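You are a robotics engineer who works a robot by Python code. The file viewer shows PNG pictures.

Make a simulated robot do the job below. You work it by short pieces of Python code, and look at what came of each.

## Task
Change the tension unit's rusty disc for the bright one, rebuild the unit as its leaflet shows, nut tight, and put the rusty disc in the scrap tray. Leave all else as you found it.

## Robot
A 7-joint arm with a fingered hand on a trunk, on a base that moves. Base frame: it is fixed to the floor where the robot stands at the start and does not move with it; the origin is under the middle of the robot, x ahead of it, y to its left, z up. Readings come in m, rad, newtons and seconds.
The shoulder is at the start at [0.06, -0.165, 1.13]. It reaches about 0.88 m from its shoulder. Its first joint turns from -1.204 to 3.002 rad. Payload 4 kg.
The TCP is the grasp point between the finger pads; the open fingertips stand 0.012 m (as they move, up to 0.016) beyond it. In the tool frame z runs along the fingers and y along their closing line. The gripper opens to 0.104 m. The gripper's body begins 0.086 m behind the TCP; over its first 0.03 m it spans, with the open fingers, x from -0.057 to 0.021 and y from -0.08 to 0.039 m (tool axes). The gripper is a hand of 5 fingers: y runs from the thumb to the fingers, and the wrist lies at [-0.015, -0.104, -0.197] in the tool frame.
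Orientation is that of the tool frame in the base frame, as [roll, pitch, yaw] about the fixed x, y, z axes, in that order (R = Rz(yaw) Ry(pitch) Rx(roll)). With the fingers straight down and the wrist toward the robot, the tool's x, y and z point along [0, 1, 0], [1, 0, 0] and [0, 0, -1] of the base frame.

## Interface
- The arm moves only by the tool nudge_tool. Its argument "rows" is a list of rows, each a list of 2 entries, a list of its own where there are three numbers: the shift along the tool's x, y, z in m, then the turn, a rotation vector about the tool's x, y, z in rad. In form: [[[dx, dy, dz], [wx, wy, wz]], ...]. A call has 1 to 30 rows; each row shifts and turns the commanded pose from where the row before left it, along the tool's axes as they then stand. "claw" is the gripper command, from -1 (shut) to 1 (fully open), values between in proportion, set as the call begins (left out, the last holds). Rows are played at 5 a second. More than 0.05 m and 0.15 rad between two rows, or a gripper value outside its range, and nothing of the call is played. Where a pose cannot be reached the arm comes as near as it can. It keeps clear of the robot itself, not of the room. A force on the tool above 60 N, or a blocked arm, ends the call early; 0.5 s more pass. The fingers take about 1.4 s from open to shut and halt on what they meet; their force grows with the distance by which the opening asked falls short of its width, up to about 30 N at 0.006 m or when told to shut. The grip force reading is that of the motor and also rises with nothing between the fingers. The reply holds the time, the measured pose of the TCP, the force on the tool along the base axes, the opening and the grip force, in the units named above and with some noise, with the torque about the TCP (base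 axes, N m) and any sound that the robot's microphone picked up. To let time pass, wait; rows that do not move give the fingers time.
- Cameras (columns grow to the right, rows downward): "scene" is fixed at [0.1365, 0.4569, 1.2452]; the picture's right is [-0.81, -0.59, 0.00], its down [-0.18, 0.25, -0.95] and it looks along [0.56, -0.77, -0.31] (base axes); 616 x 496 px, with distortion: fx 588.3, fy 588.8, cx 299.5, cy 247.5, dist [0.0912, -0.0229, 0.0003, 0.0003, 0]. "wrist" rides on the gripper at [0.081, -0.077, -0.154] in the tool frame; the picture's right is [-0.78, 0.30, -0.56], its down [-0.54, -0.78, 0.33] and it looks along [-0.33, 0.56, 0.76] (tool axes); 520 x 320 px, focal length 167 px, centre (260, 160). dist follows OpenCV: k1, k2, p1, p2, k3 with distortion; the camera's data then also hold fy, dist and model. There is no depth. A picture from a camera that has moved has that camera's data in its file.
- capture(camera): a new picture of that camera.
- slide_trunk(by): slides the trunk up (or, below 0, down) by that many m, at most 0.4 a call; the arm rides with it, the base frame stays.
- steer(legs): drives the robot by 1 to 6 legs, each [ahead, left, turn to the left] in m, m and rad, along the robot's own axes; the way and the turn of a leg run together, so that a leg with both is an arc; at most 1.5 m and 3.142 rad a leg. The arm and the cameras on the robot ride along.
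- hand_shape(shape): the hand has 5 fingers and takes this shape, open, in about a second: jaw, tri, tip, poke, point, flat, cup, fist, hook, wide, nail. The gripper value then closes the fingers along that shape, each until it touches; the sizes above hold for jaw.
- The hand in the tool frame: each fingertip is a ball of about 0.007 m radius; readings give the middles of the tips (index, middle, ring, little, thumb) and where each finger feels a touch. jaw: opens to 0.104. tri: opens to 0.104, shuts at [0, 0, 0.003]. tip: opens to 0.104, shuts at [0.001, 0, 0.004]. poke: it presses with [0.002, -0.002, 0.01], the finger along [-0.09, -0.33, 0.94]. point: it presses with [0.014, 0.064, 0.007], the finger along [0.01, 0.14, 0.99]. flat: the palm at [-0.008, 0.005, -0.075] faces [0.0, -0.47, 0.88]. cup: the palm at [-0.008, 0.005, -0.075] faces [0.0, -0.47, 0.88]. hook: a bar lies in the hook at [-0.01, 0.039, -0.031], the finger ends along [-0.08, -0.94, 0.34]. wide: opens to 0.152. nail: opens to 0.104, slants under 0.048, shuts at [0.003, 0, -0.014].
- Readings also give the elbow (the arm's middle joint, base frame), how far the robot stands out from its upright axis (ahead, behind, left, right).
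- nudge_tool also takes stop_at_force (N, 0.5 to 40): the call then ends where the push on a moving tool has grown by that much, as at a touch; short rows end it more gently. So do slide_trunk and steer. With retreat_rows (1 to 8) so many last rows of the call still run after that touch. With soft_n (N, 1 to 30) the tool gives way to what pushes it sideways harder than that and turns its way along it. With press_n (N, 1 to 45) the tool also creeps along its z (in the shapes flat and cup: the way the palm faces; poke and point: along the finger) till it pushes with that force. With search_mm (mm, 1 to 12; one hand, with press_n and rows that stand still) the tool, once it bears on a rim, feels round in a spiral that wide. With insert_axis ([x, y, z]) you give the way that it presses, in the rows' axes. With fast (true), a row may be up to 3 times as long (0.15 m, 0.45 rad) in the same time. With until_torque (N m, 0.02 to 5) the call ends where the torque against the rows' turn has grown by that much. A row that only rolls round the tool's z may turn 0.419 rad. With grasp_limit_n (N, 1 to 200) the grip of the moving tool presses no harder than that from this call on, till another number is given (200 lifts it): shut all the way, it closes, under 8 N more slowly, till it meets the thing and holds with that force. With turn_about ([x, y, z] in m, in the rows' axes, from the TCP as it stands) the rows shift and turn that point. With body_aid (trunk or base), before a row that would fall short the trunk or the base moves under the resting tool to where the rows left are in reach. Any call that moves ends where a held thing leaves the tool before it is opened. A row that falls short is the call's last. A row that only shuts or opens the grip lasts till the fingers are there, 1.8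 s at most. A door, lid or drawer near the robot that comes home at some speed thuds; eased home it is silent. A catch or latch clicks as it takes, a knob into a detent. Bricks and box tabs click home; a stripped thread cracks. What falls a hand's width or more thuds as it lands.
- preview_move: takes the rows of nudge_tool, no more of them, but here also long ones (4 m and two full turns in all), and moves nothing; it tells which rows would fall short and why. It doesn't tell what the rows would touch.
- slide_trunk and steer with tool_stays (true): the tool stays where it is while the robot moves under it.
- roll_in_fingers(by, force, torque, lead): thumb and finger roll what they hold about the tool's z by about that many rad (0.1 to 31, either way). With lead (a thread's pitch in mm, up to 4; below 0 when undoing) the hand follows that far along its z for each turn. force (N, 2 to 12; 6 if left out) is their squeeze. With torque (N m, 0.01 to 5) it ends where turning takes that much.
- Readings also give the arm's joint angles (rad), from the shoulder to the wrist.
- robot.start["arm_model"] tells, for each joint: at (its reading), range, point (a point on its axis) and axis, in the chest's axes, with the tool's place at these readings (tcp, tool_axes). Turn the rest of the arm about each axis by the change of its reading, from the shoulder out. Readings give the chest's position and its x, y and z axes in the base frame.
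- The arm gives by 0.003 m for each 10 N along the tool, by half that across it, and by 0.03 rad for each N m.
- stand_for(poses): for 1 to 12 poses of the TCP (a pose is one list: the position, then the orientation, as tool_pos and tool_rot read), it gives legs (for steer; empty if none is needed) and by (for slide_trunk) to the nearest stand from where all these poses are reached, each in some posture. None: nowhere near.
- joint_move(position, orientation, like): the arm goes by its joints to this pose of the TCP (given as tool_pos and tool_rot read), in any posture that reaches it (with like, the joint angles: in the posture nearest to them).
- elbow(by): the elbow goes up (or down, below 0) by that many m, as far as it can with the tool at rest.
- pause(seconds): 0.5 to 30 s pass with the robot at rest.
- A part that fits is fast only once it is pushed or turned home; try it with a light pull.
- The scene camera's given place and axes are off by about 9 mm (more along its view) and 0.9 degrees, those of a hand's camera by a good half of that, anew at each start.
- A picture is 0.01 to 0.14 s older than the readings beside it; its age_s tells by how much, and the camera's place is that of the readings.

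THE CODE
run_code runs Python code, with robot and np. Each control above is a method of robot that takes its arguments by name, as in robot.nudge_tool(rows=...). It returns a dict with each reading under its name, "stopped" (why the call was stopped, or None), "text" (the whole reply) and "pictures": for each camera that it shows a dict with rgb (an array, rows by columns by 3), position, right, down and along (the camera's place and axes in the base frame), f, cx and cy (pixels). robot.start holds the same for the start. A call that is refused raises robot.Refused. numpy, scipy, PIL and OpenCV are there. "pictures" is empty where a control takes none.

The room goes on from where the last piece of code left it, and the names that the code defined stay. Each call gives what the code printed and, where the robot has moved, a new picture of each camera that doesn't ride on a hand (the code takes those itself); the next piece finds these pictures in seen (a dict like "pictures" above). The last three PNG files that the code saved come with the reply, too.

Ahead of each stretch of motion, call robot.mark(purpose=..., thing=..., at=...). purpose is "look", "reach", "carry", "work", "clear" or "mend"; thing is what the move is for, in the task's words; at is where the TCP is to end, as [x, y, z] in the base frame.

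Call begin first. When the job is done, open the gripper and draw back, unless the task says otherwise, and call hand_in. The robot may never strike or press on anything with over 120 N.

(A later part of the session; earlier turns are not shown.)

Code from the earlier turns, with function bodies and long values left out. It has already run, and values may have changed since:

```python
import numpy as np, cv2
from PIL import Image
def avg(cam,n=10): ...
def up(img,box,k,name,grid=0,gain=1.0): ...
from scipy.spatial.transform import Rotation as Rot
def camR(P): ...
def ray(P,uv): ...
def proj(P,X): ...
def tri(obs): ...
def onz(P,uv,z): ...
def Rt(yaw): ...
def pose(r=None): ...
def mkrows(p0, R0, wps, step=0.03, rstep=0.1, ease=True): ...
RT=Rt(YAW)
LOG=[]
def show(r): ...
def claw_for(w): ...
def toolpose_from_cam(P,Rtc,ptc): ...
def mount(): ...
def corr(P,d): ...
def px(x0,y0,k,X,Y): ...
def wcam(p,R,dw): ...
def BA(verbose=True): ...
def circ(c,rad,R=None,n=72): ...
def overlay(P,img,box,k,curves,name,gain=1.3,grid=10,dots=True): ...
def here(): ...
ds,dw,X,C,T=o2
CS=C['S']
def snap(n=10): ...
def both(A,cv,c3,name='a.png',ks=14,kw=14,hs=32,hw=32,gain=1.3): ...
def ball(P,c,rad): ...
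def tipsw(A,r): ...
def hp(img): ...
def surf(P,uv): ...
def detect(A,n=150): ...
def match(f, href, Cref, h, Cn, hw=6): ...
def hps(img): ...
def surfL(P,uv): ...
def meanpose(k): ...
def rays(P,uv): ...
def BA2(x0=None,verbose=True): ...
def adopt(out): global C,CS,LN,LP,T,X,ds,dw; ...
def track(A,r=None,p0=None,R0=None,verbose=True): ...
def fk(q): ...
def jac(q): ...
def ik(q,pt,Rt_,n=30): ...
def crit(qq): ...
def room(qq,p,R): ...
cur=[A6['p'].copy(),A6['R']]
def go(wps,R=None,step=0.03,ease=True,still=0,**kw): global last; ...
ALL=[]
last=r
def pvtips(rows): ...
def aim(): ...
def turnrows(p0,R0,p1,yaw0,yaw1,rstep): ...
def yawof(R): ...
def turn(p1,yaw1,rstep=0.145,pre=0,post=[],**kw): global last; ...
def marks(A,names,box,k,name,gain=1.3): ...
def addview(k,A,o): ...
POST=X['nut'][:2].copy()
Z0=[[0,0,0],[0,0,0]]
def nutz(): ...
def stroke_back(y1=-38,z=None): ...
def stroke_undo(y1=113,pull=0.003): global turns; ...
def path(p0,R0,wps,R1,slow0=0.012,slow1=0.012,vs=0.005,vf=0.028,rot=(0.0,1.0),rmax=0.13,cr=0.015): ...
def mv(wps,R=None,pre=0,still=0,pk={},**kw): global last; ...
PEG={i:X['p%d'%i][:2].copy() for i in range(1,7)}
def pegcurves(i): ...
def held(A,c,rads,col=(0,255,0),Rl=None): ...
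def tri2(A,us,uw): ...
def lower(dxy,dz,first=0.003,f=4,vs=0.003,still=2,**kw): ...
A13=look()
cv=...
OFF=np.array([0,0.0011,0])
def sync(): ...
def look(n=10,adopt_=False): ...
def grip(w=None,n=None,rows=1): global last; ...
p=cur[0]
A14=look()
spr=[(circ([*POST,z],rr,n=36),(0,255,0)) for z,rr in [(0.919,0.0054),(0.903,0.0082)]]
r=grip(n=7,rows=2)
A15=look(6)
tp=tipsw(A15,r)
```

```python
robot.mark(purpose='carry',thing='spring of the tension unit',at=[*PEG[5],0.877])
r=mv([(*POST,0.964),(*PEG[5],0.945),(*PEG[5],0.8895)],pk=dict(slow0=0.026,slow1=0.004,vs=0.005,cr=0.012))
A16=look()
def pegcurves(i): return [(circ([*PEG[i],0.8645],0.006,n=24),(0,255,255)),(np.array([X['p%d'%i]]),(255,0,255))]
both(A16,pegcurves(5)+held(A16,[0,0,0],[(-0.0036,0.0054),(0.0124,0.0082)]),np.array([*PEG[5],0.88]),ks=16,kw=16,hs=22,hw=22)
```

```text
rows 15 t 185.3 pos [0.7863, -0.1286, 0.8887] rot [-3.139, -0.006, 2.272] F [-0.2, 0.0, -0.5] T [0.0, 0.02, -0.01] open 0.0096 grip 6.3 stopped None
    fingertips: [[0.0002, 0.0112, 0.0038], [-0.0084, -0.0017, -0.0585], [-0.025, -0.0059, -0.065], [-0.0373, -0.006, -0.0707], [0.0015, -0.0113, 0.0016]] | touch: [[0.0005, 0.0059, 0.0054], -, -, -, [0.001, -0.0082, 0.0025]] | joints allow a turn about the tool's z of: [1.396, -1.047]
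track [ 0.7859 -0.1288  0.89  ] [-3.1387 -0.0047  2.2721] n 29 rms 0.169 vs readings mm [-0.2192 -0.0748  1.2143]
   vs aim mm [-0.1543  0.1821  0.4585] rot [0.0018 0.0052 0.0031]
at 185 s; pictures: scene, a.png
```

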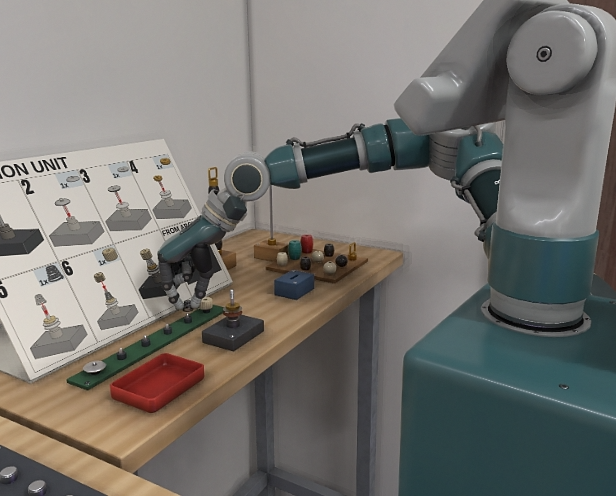

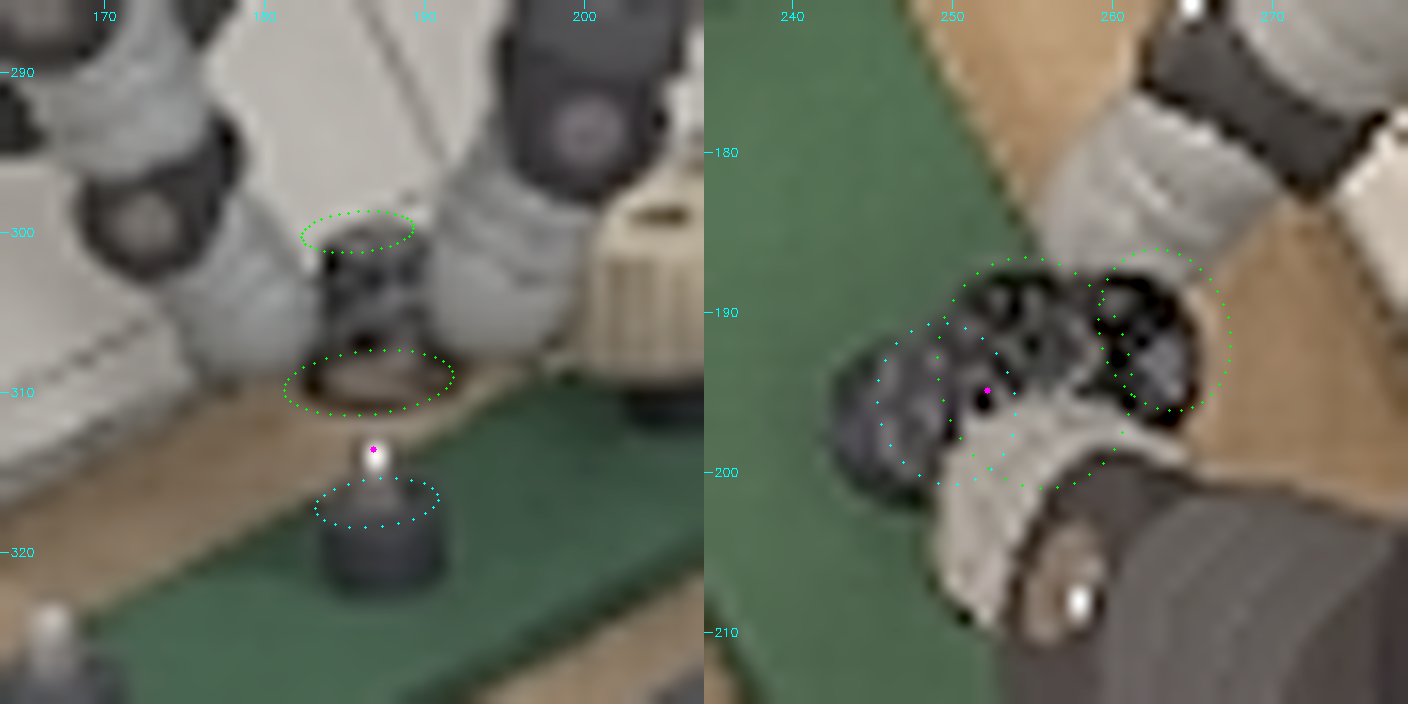

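```python
def raw(A,c3,name,hs=14,hw=16,k=26,gain=1.7,cv=[]):
    u=proj(CS,c3)[0].round().astype(int); v=proj(A['CW'],c3)[0].round().astype(int)
    a=overlay(CS,A['S'],(u[0]-hs,u[1]-hw,u[0]+hs,u[1]+hw),k,cv,None,gain,5)
    b=overlay(A['CW'],A['W'],(v[0]-hw,v[1]-hw,v[0]+hw,v[1]+hw),k,cv,None,gain,5)
    Image.fromarray(np.hstack([a,b])).save(name)
raw(A16,np.array([*PEG[5],0.881]),'a.png')
raw(A15,np.array([*POST,0.9064]),'b.png')
```

```text
at 185 s; pictures: a.png, b.png
```

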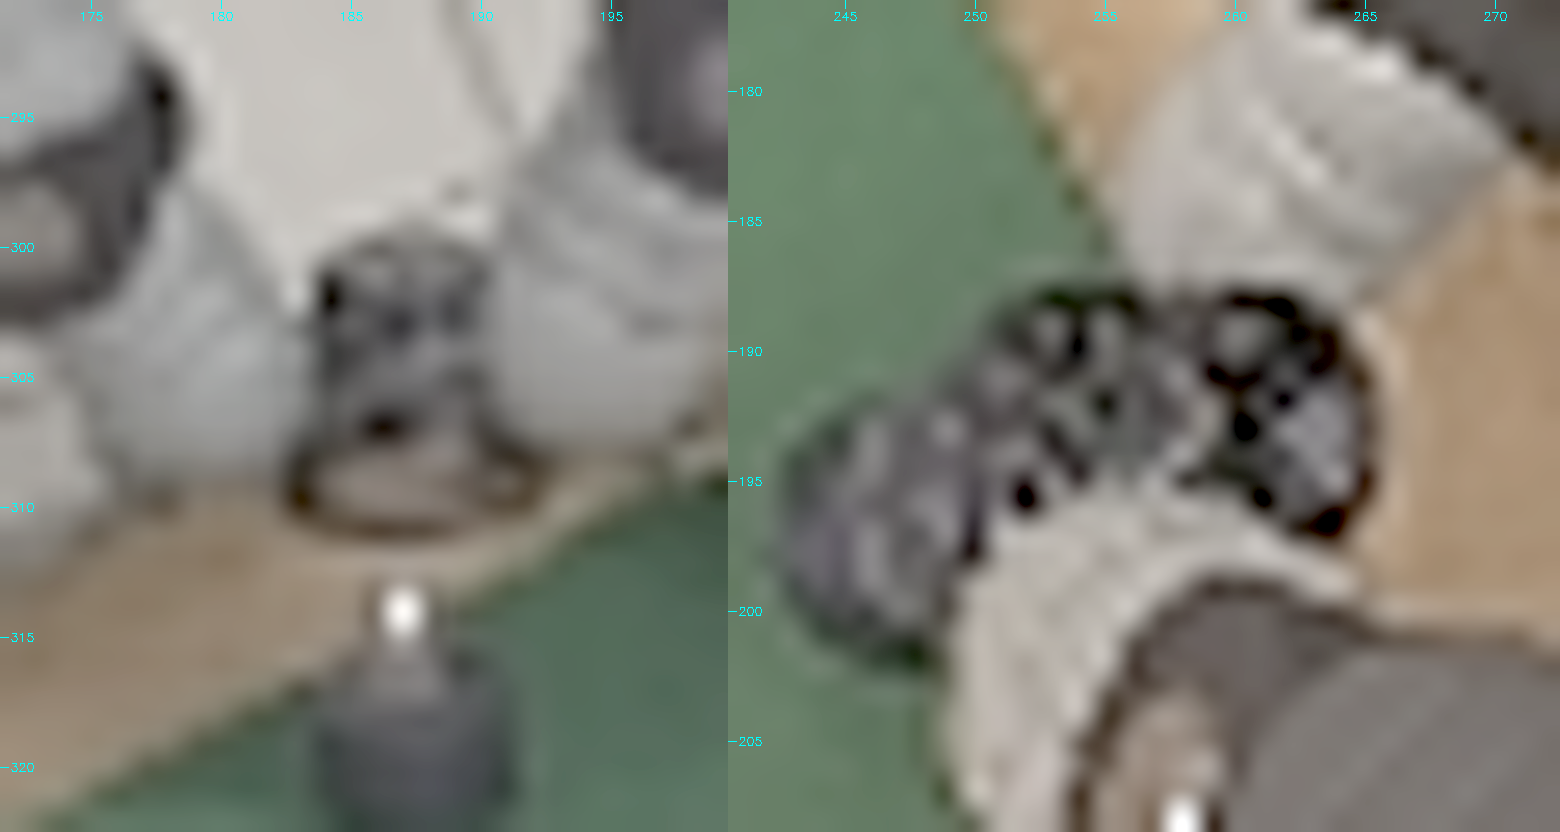

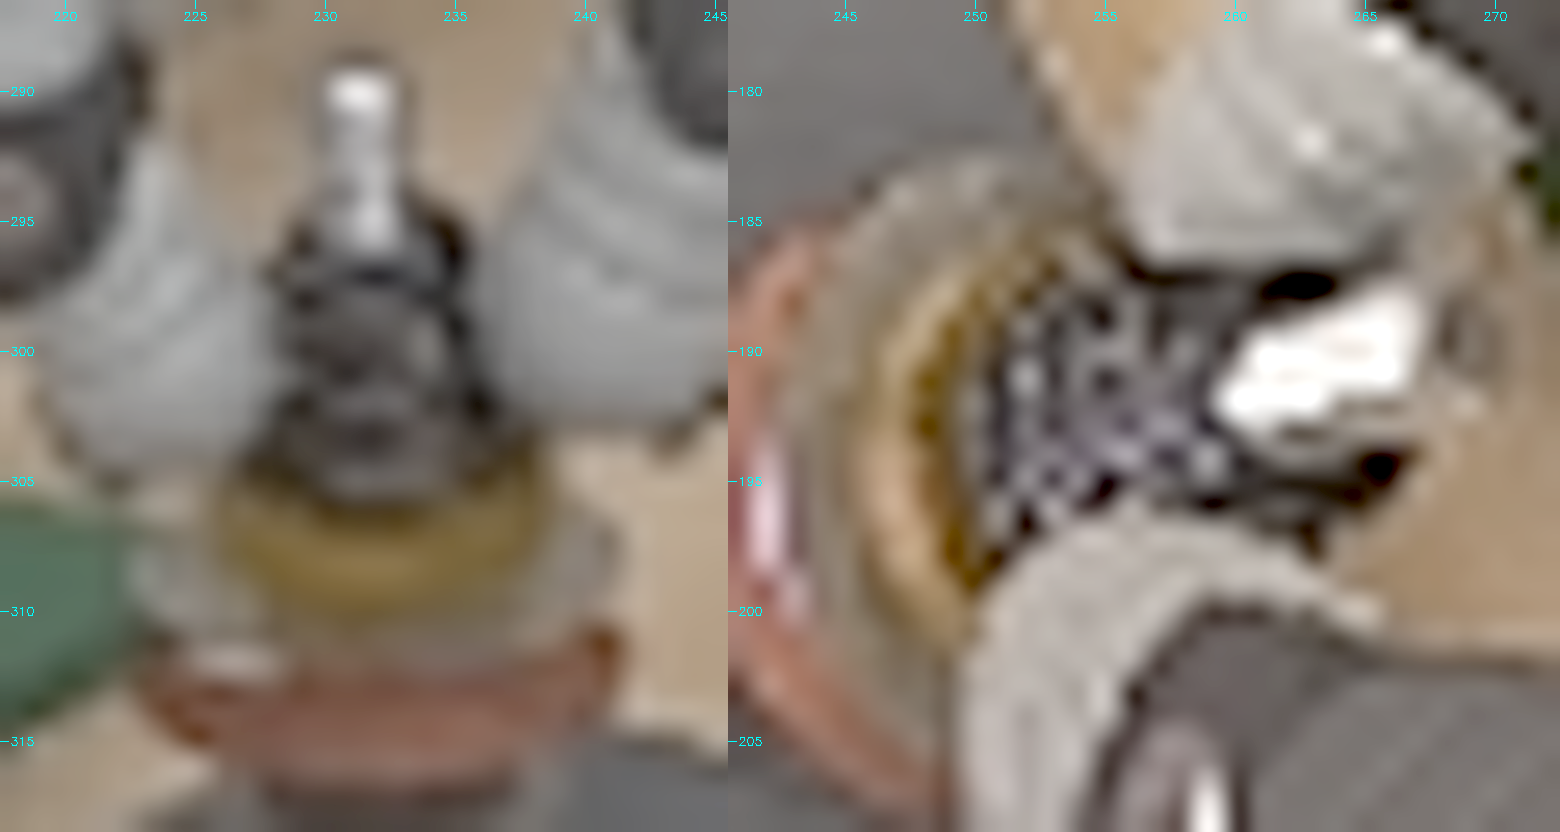

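```python
Xt=tri2(A16,(186.9,300.7),(261.6,192.3)); Xb=tri2(A16,(187.3,309.3),(254.8,194.3))
print((PEG[5]-Xt[:2])*1000,(PEG[5]-Xb[:2])*1000)
Rl,_=Rot.align_vectors([Xt-Xb],[[0,0,1]])
raw(A16,np.array([*PEG[5],0.881]),'a.png',cv=[(circ(Xt,0.0052,Rl,36),(0,255,0)),(circ(Xb,0.0079,Rl,36),(0,255,0))]+pegcurves(5)+[(circ([*PEG[5],0.857],0.006,n=24),(255,255,0))])
```

```text
point [ 0.7839 -0.1292  0.8926] miss [0.0001, 0.0001] in tool mm [ 0.9853 -1.749  -2.659 ]
point [ 0.7845 -0.1292  0.8779] miss [0.0001, 0.0001] in tool mm [ 0.5166 -1.2076 12.065 ]
[2.1124 0.1983] [1.4729 0.1812]
at 185 s; pictures: a.png
```

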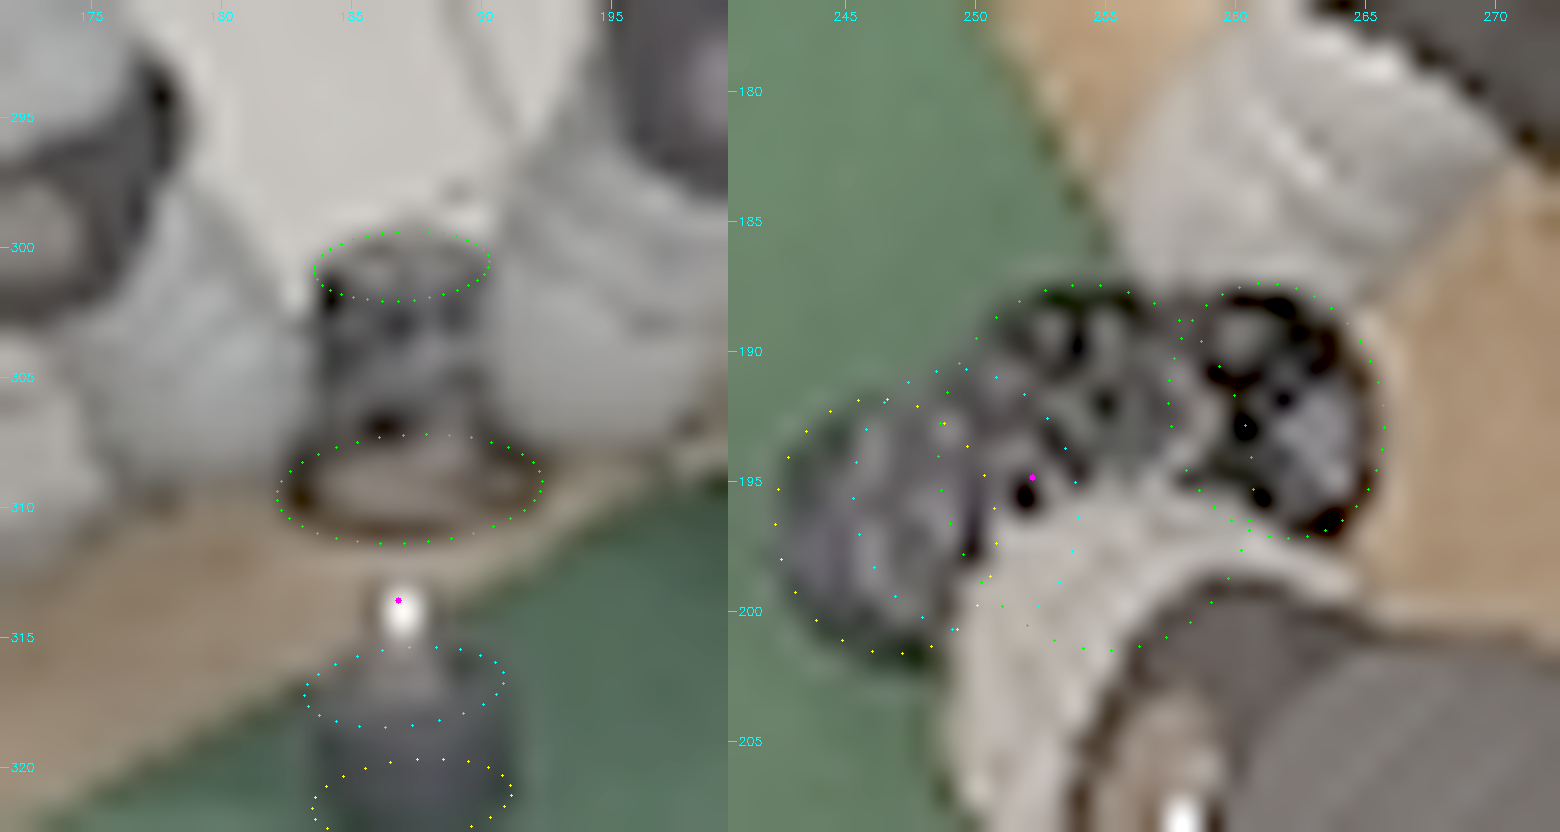

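```python
r=lower(np.array([0.0014,0.0]),0.0142,f=3)
A17=look()
raw(A17,np.array([*PEG[5],0.872]),'a.png',cv=[(circ([*PEG[5],0.8795],0.0052,n=30),(0,255,0)),(circ([*PEG[5],0.8645],0.0079,n=30),(0,255,0))])
```

```text
rows 7 t 186.9 pos [0.787, -0.1318, 0.8771] rot [-3.141, -0.004, 2.272] F [0.7, 0.6, 2.8] T [0.04, -0.01, -0.02] open 0.0098 grip 6.8 stopped None
    mean force: [0.48, 0.52, 2.44] | fingertips: [[0.0002, 0.0112, 0.0038], [-0.0084, -0.0017, -0.0585], [-0.025, -0.0059, -0.065], [-0.0373, -0.006, -0.0707], [0.0015, -0.0113, 0.0016]] | touch: [[0.0011, 0.006, 0.0043], -, -, -, [0.0006, -0.0078, 0.0036]] | joints allow a turn about the tool's z of: [1.396, -1.047]
track [ 0.787  -0.1296  0.8769] [-3.1407 -0.0035  2.2713] n 25 rms 0.176 vs readings mm [-0.4301  0.9441  0.1809]
   vs aim mm [-0.4038 -0.5493  1.6485] rot [0.0021 0.003  0.0024]
at 187 s; pictures: scene, a.png
```

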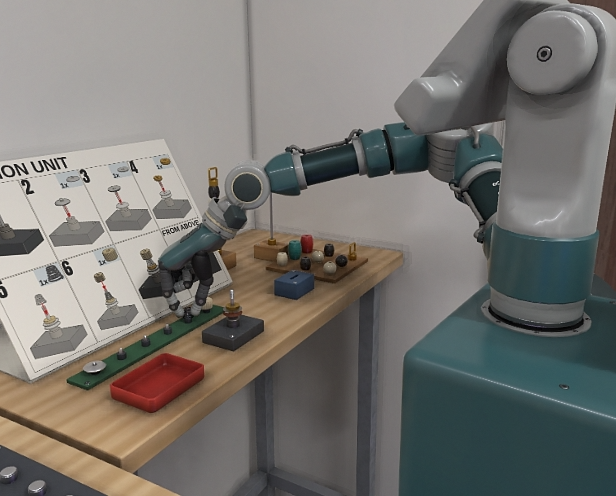

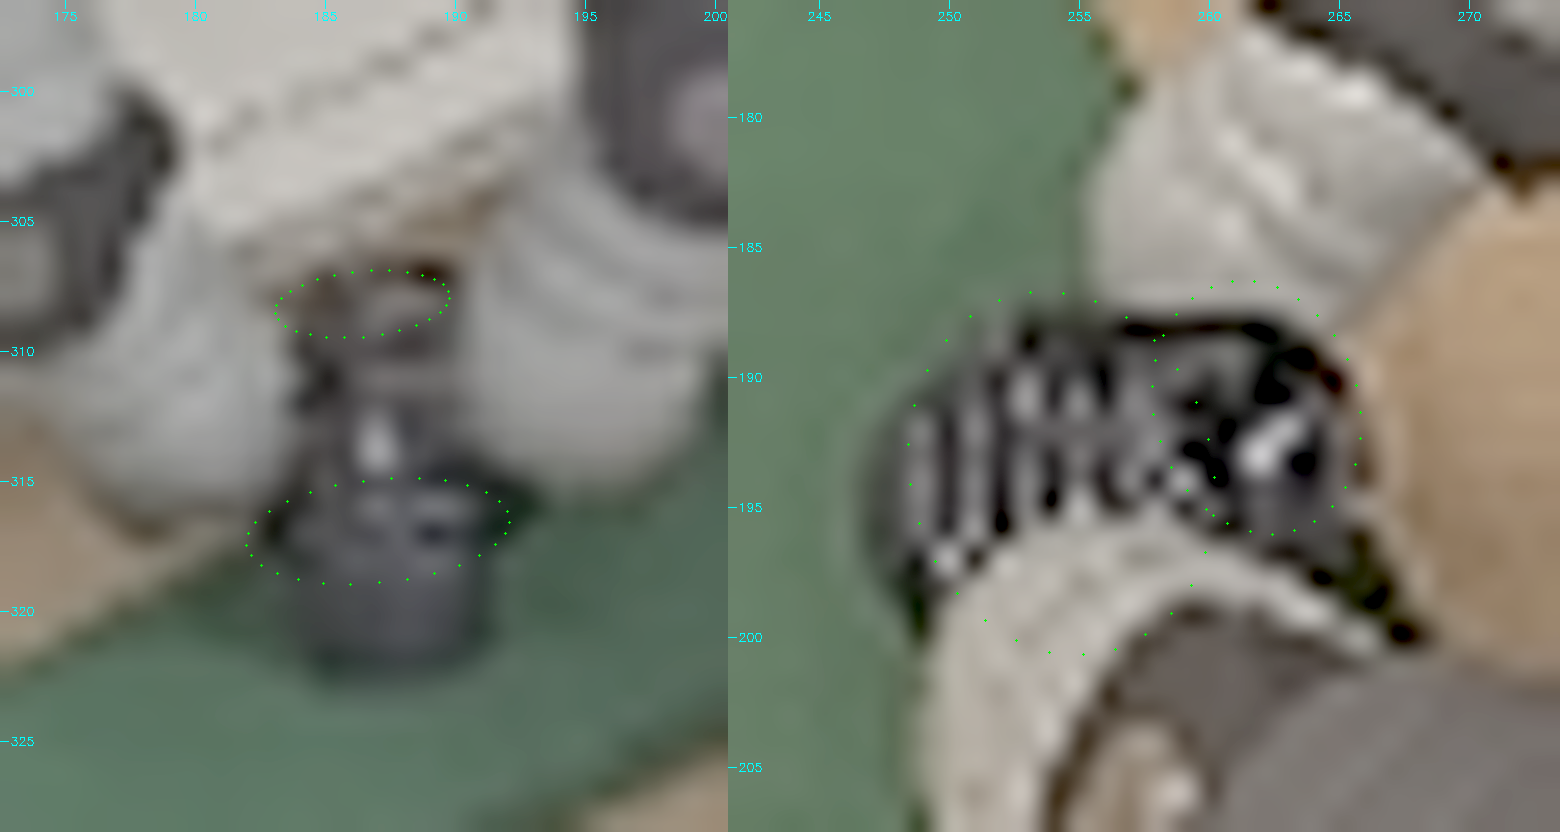

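```python
SPRGRIP=A17['p'].copy()
Sx=avg('scene',30)['rgb']
cv=[(circ([*POST,z],rr,n=36),col) for z,rr,col in [(0.9035,0.010,(0,255,0)),(0.8985,0.010,(255,255,0)),(0.8975,0.0145,(0,255,255)),(0.8905,0.0145,(255,0,255))]]
a=overlay(CS,Sx,(218,286,246,324),26,cv,None,1.5,5); b=overlay(CS,Sx,(218,286,246,324),26,[],None,1.5,5)
Image.fromarray(np.hstack([a,b])).save('a.png')
v=proj(A17['CW'],np.array([*POST,0.9]))[0].round().astype(int)
overlay(A17['CW'],A17['W'],(v[0]-38,v[1]-38,v[0]+38,v[1]+38),13,cv,'b.png',1.3,10)
up(A17['W'],(0,0,520,320),2,'c.png',20)
```

```text
at 187 s; pictures: a.png, b.png, c.png
```

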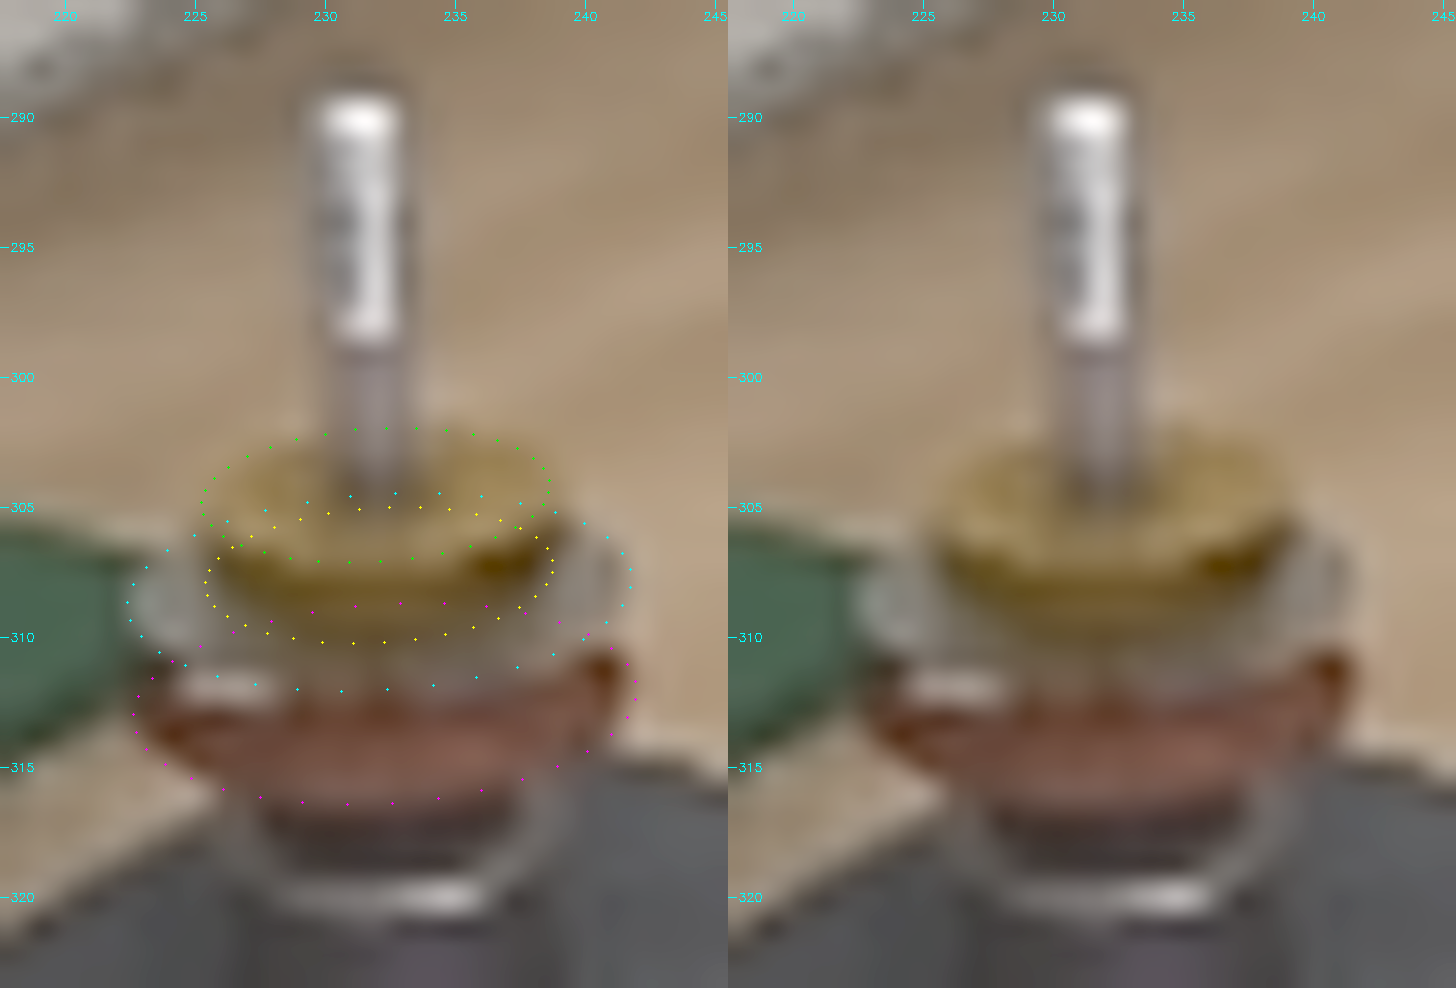

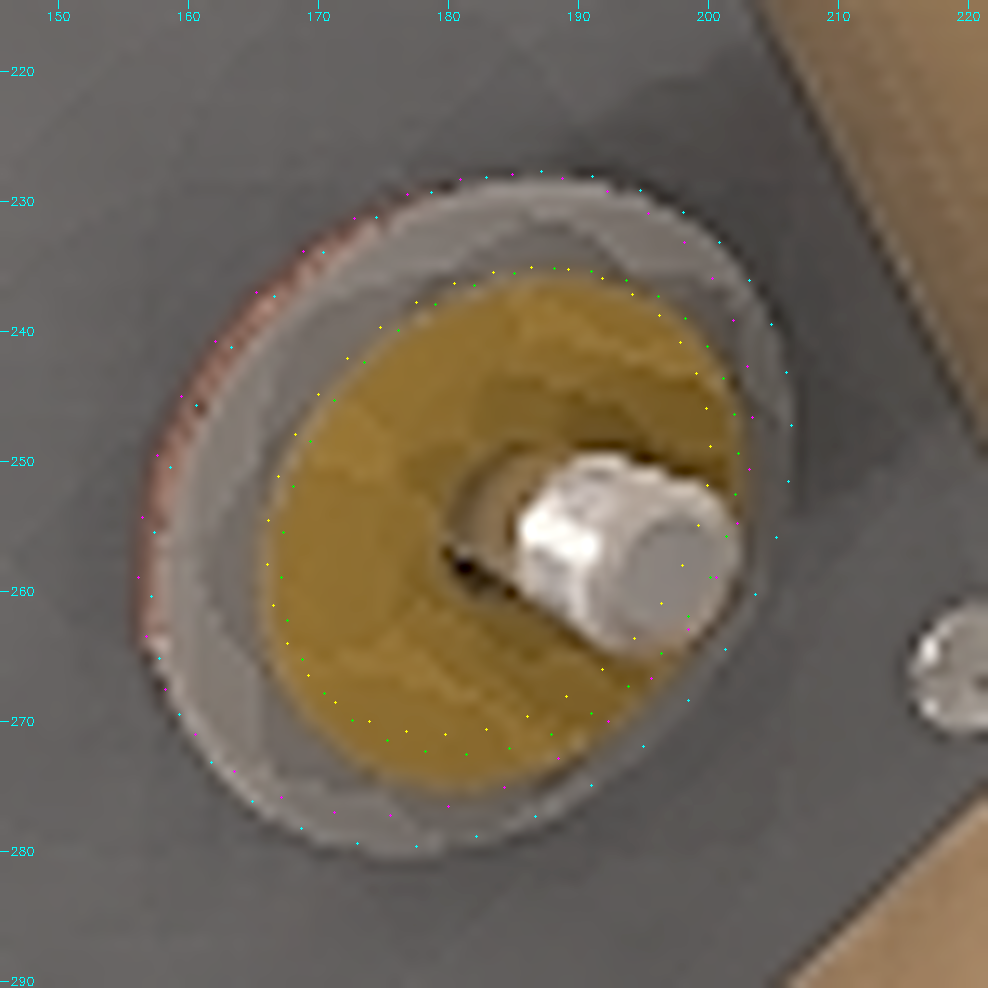

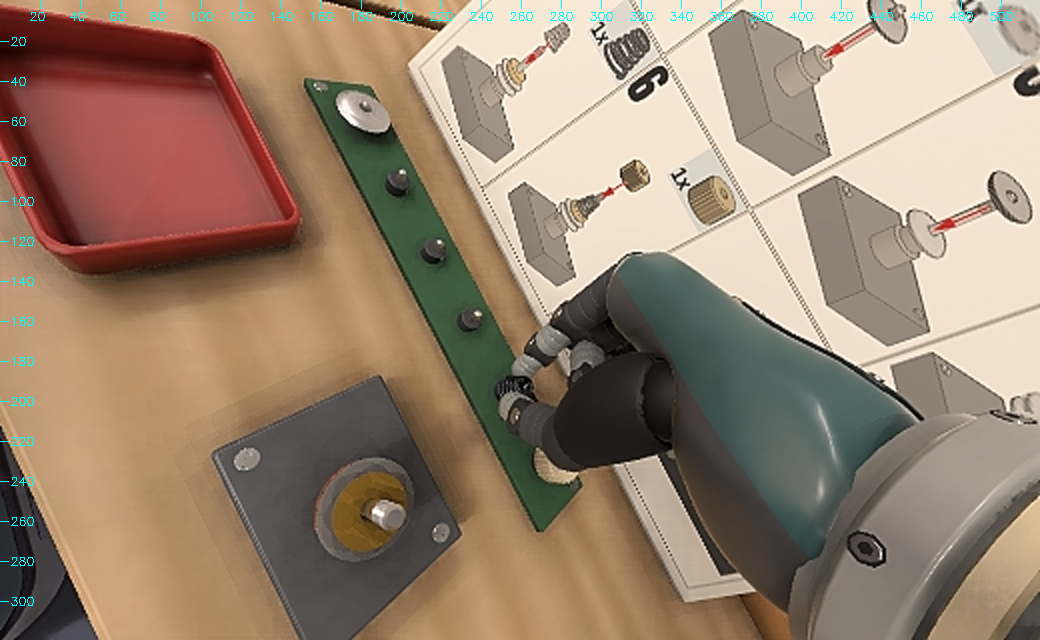

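```python
c=A14['p']+A14['R'].apply([0,0,-0.022])
raw(A14,c,'a.png',hs=22,hw=26,k=14,gain=1.5,cv=[(np.array([A14['p']+A14['R'].apply([0,0,z])]),(255,0,0)) for z in (0,-0.01,-0.02,-0.03,-0.04)])
```

```text
at 187 s; pictures: a.png
```

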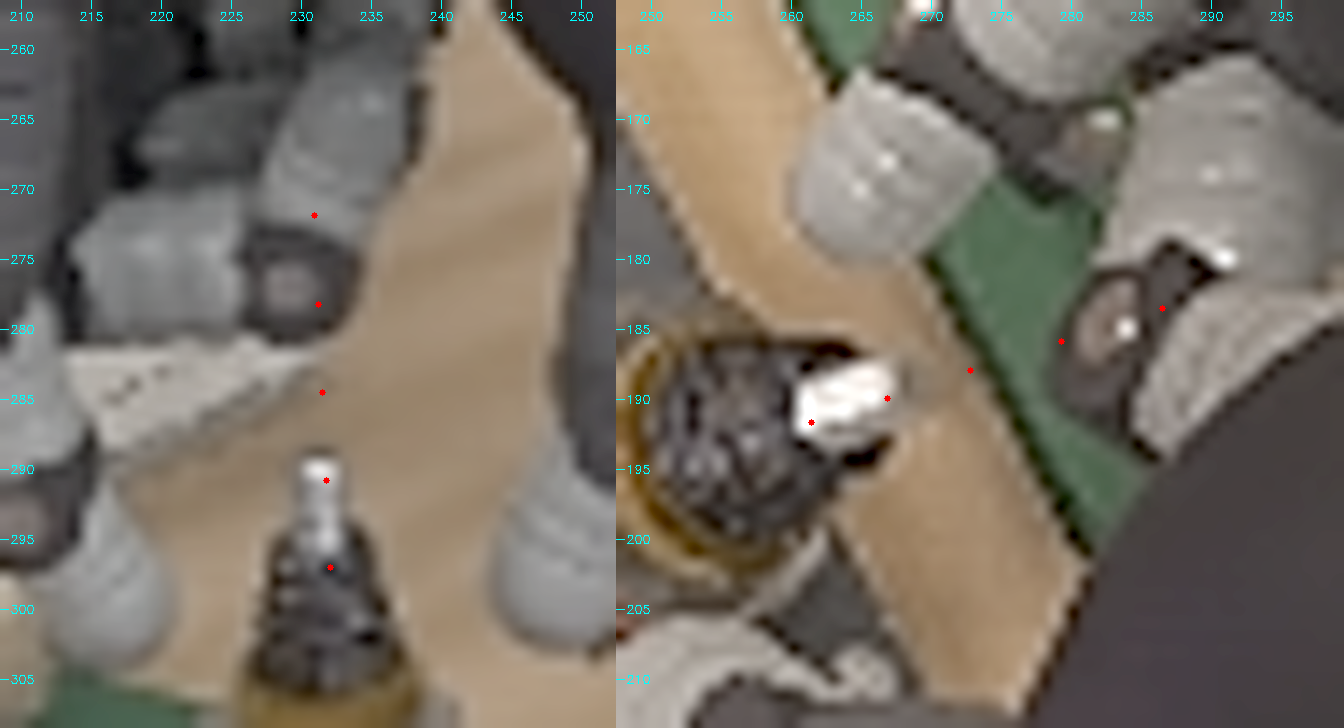

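```python
tri2(A14,(228.8,277),(282.4,184.3))
RW=RT*Rot.from_rotvec([-0.025,0,0])
robot.mark(purpose='clear',thing='spring of the tension unit',at=cur[0].tolist())
grip(0.030)
robot.mark(purpose='reach',thing='brass washer of the tension unit',at=[*POST,0.907])
p=cur[0]
r=mv([(p[0],p[1],0.945),(*POST,0.965),(POST[0]+0.0002,POST[1]+0.0003,0.9069)],R=RW,pk=dict(slow0=0.012,slow1=0.012,vs=0.007))
A18=look()
tp=tipsw(A18,r); print(tp[0],tp[4])
wsh=[(circ([*POST,z],rr,n=36),(0,255,0)) for z,rr in [(0.9033,0.0103),(0.8977,0.0143)]]
both(A18,wsh+[(np.array([tp[0],tp[4]]),(255,0,0))],np.array([*POST,0.905]),ks=14,kw=14,hs=25,hw=25)
up(A18['S'],(172,295,215,328),16,'b.png',5,1.3)
```

```text
point [ 0.7008 -0.1391  0.9462] miss [0.0004, 0.0004] in tool mm [ -2.7274   3.3183 -30.7631]
t 188.4 pos [0.7869, -0.1304, 0.8758] rot [-3.141, -0.004, 2.272] F [-1.1, 0.6, -0.4] T [0.03, -0.01, -0.01] open 0.0309 grip 0.2 stopped None
    mean force: [0.1, 0.21, 0.83] | fingertips: [[-0.0001, 0.0225, 0.0035], [-0.0082, -0.0044, -0.0494], [-0.0249, -0.0072, -0.0552], [-0.0359, -0.0079, -0.063], [-0.0005, -0.0231, 0.0025]] | joints allow a turn about the tool's z of: [1.396, -1.047]
rows 12 t 191.3 pos [0.6973, -0.1394, 0.9068] rot [3.118, -0.004, 2.271] F [0.4, 1.0, -1.0] T [-0.03, 0.02, 0.01] open 0.0303 grip 0.1 stopped None
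    fingertips: [[-0.0001, 0.0225, 0.0035], [-0.0081, -0.005, -0.0477], [-0.0252, -0.0059, -0.0544], [-0.0355, -0.0086, -0.0614], [-0.0005, -0.0231, 0.0025]] | joints allow a turn about the tool's z of: [1.92, -1.92]
track [ 0.6963 -0.1384  0.9068] [ 3.1184 -0.0028  2.2704] n 61 rms 0.137 vs readings mm [-0.9813 -0.5634  0.64  ]
   vs aim mm [-0.716  -0.3256 -0.0831] rot [0.001  0.0032 0.0015]
[ 0.7136 -0.124   0.9038] [ 0.6789 -0.1536  0.9038]
at 191 s; pictures: scene, a.png, b.png
```

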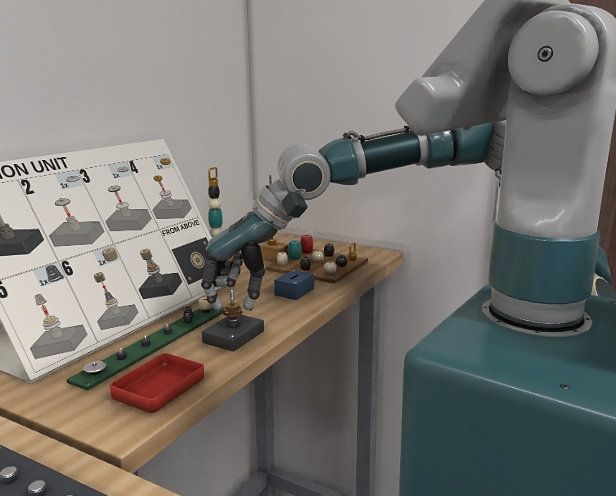

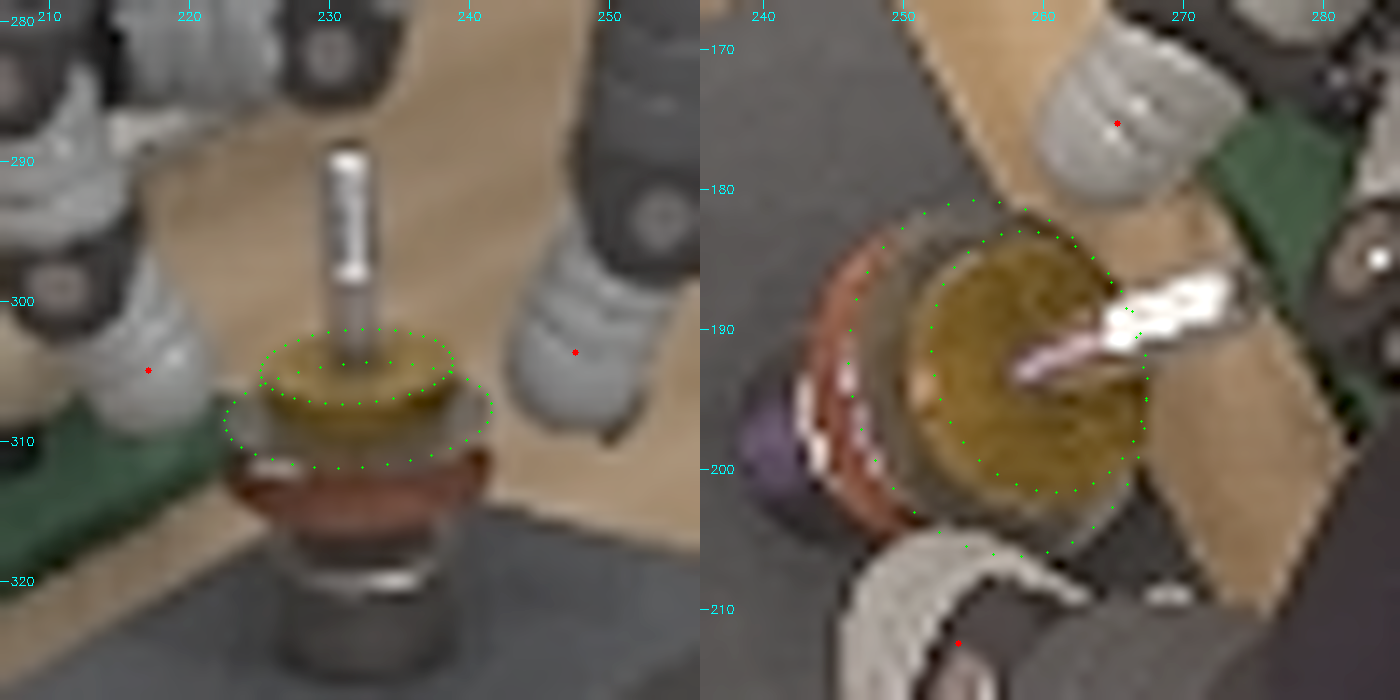

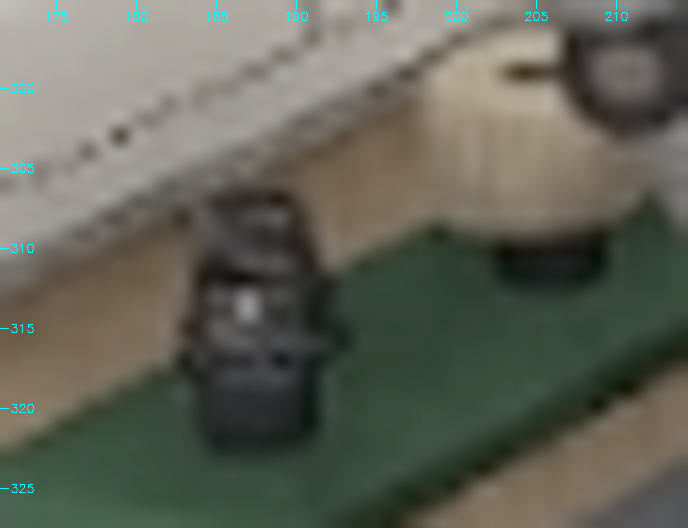

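```python
r=mv([cur[0]+[0.0002,0,0.0005]],R=RW,still=5,claw=-1,grasp_limit_n=6)
A19=look(8)
both(A19,[],np.array([*POST,0.903]),ks=18,kw=18,hs=20,hw=20)
```

```text
rows 6 t 193.3 pos [0.697, -0.138, 0.907] rot [3.118, -0.004, 2.271] F [1.2, 0.5, 0.7] T [-0.02, -0.02, 0.04] open 0.0147 grip 6.4 stopped None
    mean force: [0.83, 0.64, 1.16] | fingertips: [[-0.0002, 0.0139, 0.0037], [-0.0076, -0.0029, -0.0575], [-0.0254, -0.0057, -0.0644], [-0.0372, -0.0064, -0.0699], [0.0001, -0.0128, 0.0021]] | touch: [[-0.0003, 0.0102, 0.0051], -, -, -, [0.0, -0.0096, 0.0032]] | joints allow a turn about the tool's z of: [1.92, -1.92]
track [ 0.6969 -0.1384  0.9071] [ 3.1178 -0.0029  2.2702] n 60 rms 0.125 vs readings mm [-0.4539 -1.3819  0.6994]
   vs aim mm [-0.255  -0.3332 -0.252 ] rot [0.0015 0.0028 0.0013]
at 194 s; pictures: scene, a.png
```

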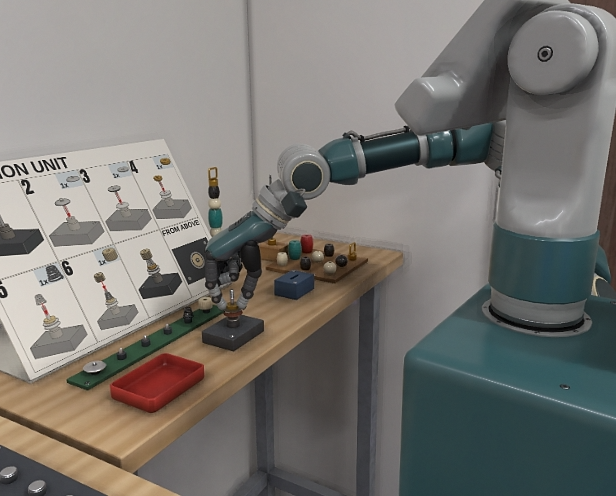

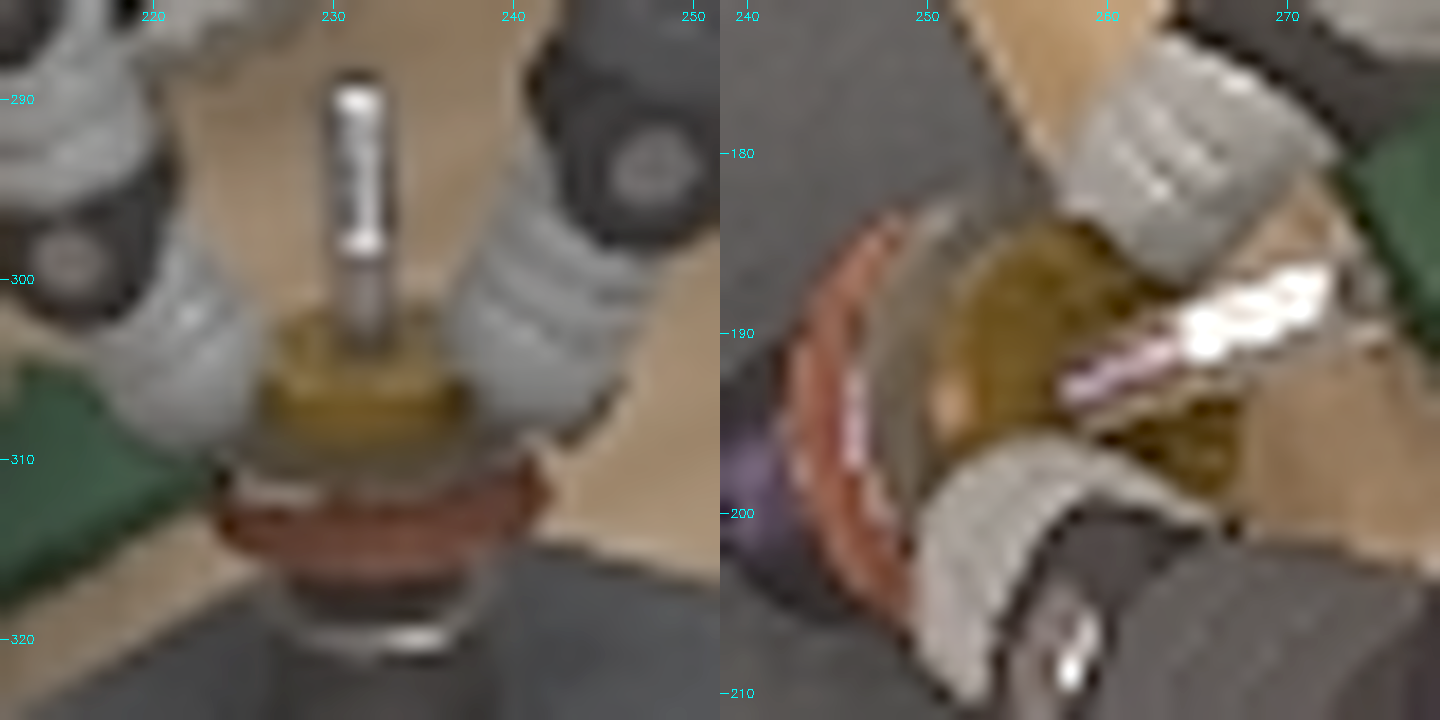

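```python
robot.mark(purpose='carry',thing='brass washer of the tension unit',at=[*PEG[4],0.874])
r=mv([cur[0]+[0,0,0.014]],R=RW,pk=dict(vs=0.004,vf=0.004))
A20=look(8)
both(A20,[],np.array([*POST,0.910]),ks=16,kw=16,hs=22,hw=22)
```

```text
rows 4 t 194.7 pos [0.6969, -0.1389, 0.9216] rot [3.118, -0.004, 2.271] F [1.0, 0.7, 0.5] T [0.03, 0.01, 0.03] open 0.0142 grip 6.3 stopped None
    fingertips: [[-0.0002, 0.0139, 0.0037], [-0.0076, -0.0029, -0.0575], [-0.0249, -0.005, -0.065], [-0.0367, -0.0056, -0.0713], [0.0001, -0.0128, 0.0021]] | touch: [[0.0001, 0.01, 0.0033], -, -, -, [0.0, -0.01, 0.0035]] | joints allow a turn about the tool's z of: [1.92, -1.92]
track [ 0.6972 -0.1384  0.9213] [ 3.1187 -0.0026  2.2706] n 61 rms 0.118 vs readings mm [ 0.3248 -0.0972  0.2038]
   vs aim mm [ 0.0657 -0.302  -0.1014] rot [0.0006 0.0033 0.0016]
at 195 s; pictures: scene, a.png
```

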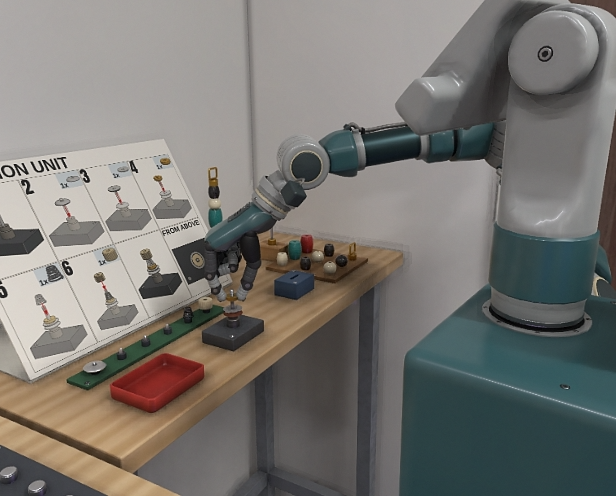

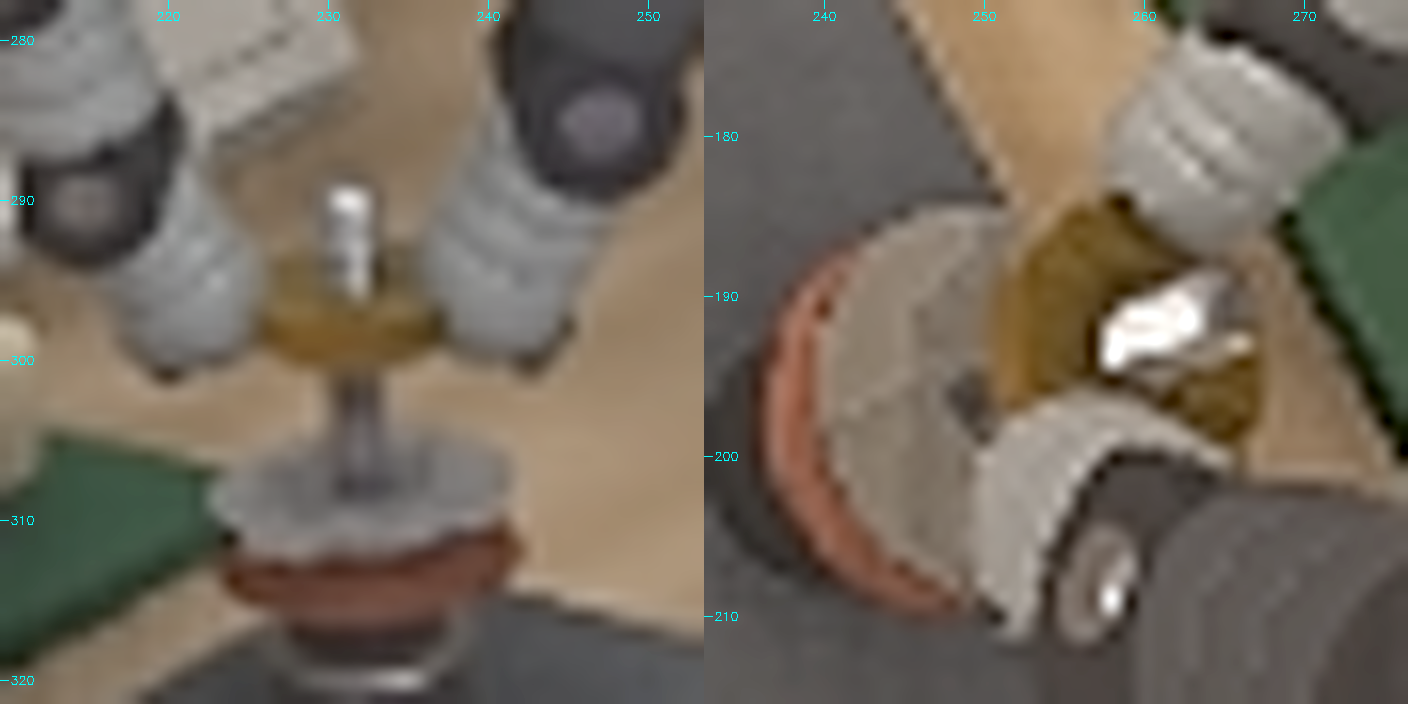

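```python
t=PEG[4]+[0.0006,0.0002]
r=mv([(cur[0][0],cur[0][1],0.958),(*t,0.94),(*t,0.886)],R=RW,pk=dict(slow0=0.014,slow1=0.004,vs=0.005,cr=0.012))
A21=look()
c0=A19['R'].inv().apply(np.array([*POST,0.9033])-A19['p']); print(c0)
Rl=A19['R'].inv()*Rot.from_euler('x',np.pi)
raw(A21,np.array([*PEG[4],0.877]),'a.png',cv=pegcurves(4)+held(A21,c0,[(0,0.0103),(0,0.0035),(0.004,0.0103)],Rl=Rl),gain=1.4)
```

```text
rows 13 t 197.8 pos [0.7829, -0.0841, 0.8867] rot [3.118, -0.004, 2.271] F [-0.1, 0.2, 0.8] T [0.0, 0.06, 0.01] open 0.0164 grip 5.4 stopped None
    fingertips: [[0.0009, 0.0124, 0.0032], [-0.0076, -0.0029, -0.0575], [-0.025, -0.0047, -0.0649], [-0.0367, -0.0056, -0.0713], [-0.0004, -0.015, 0.0021]] | touch: [[-0.0001, 0.0077, 0.0031], -, -, -, [-0.0002, -0.0115, 0.0021]] | joints allow a turn about the tool's z of: [1.047, -0.873]
track [ 0.7819 -0.0843  0.8861] [ 3.1184 -0.0028  2.2703] n 25 rms 0.167 vs readings mm [-1.4137 -0.6528  0.1309]
   vs aim mm [-0.6183 -1.0684  0.1466] rot [0.001  0.0031 0.0013]
[ 0.0001 -0.0002  0.0038]
at 198 s; pictures: scene, a.png
```

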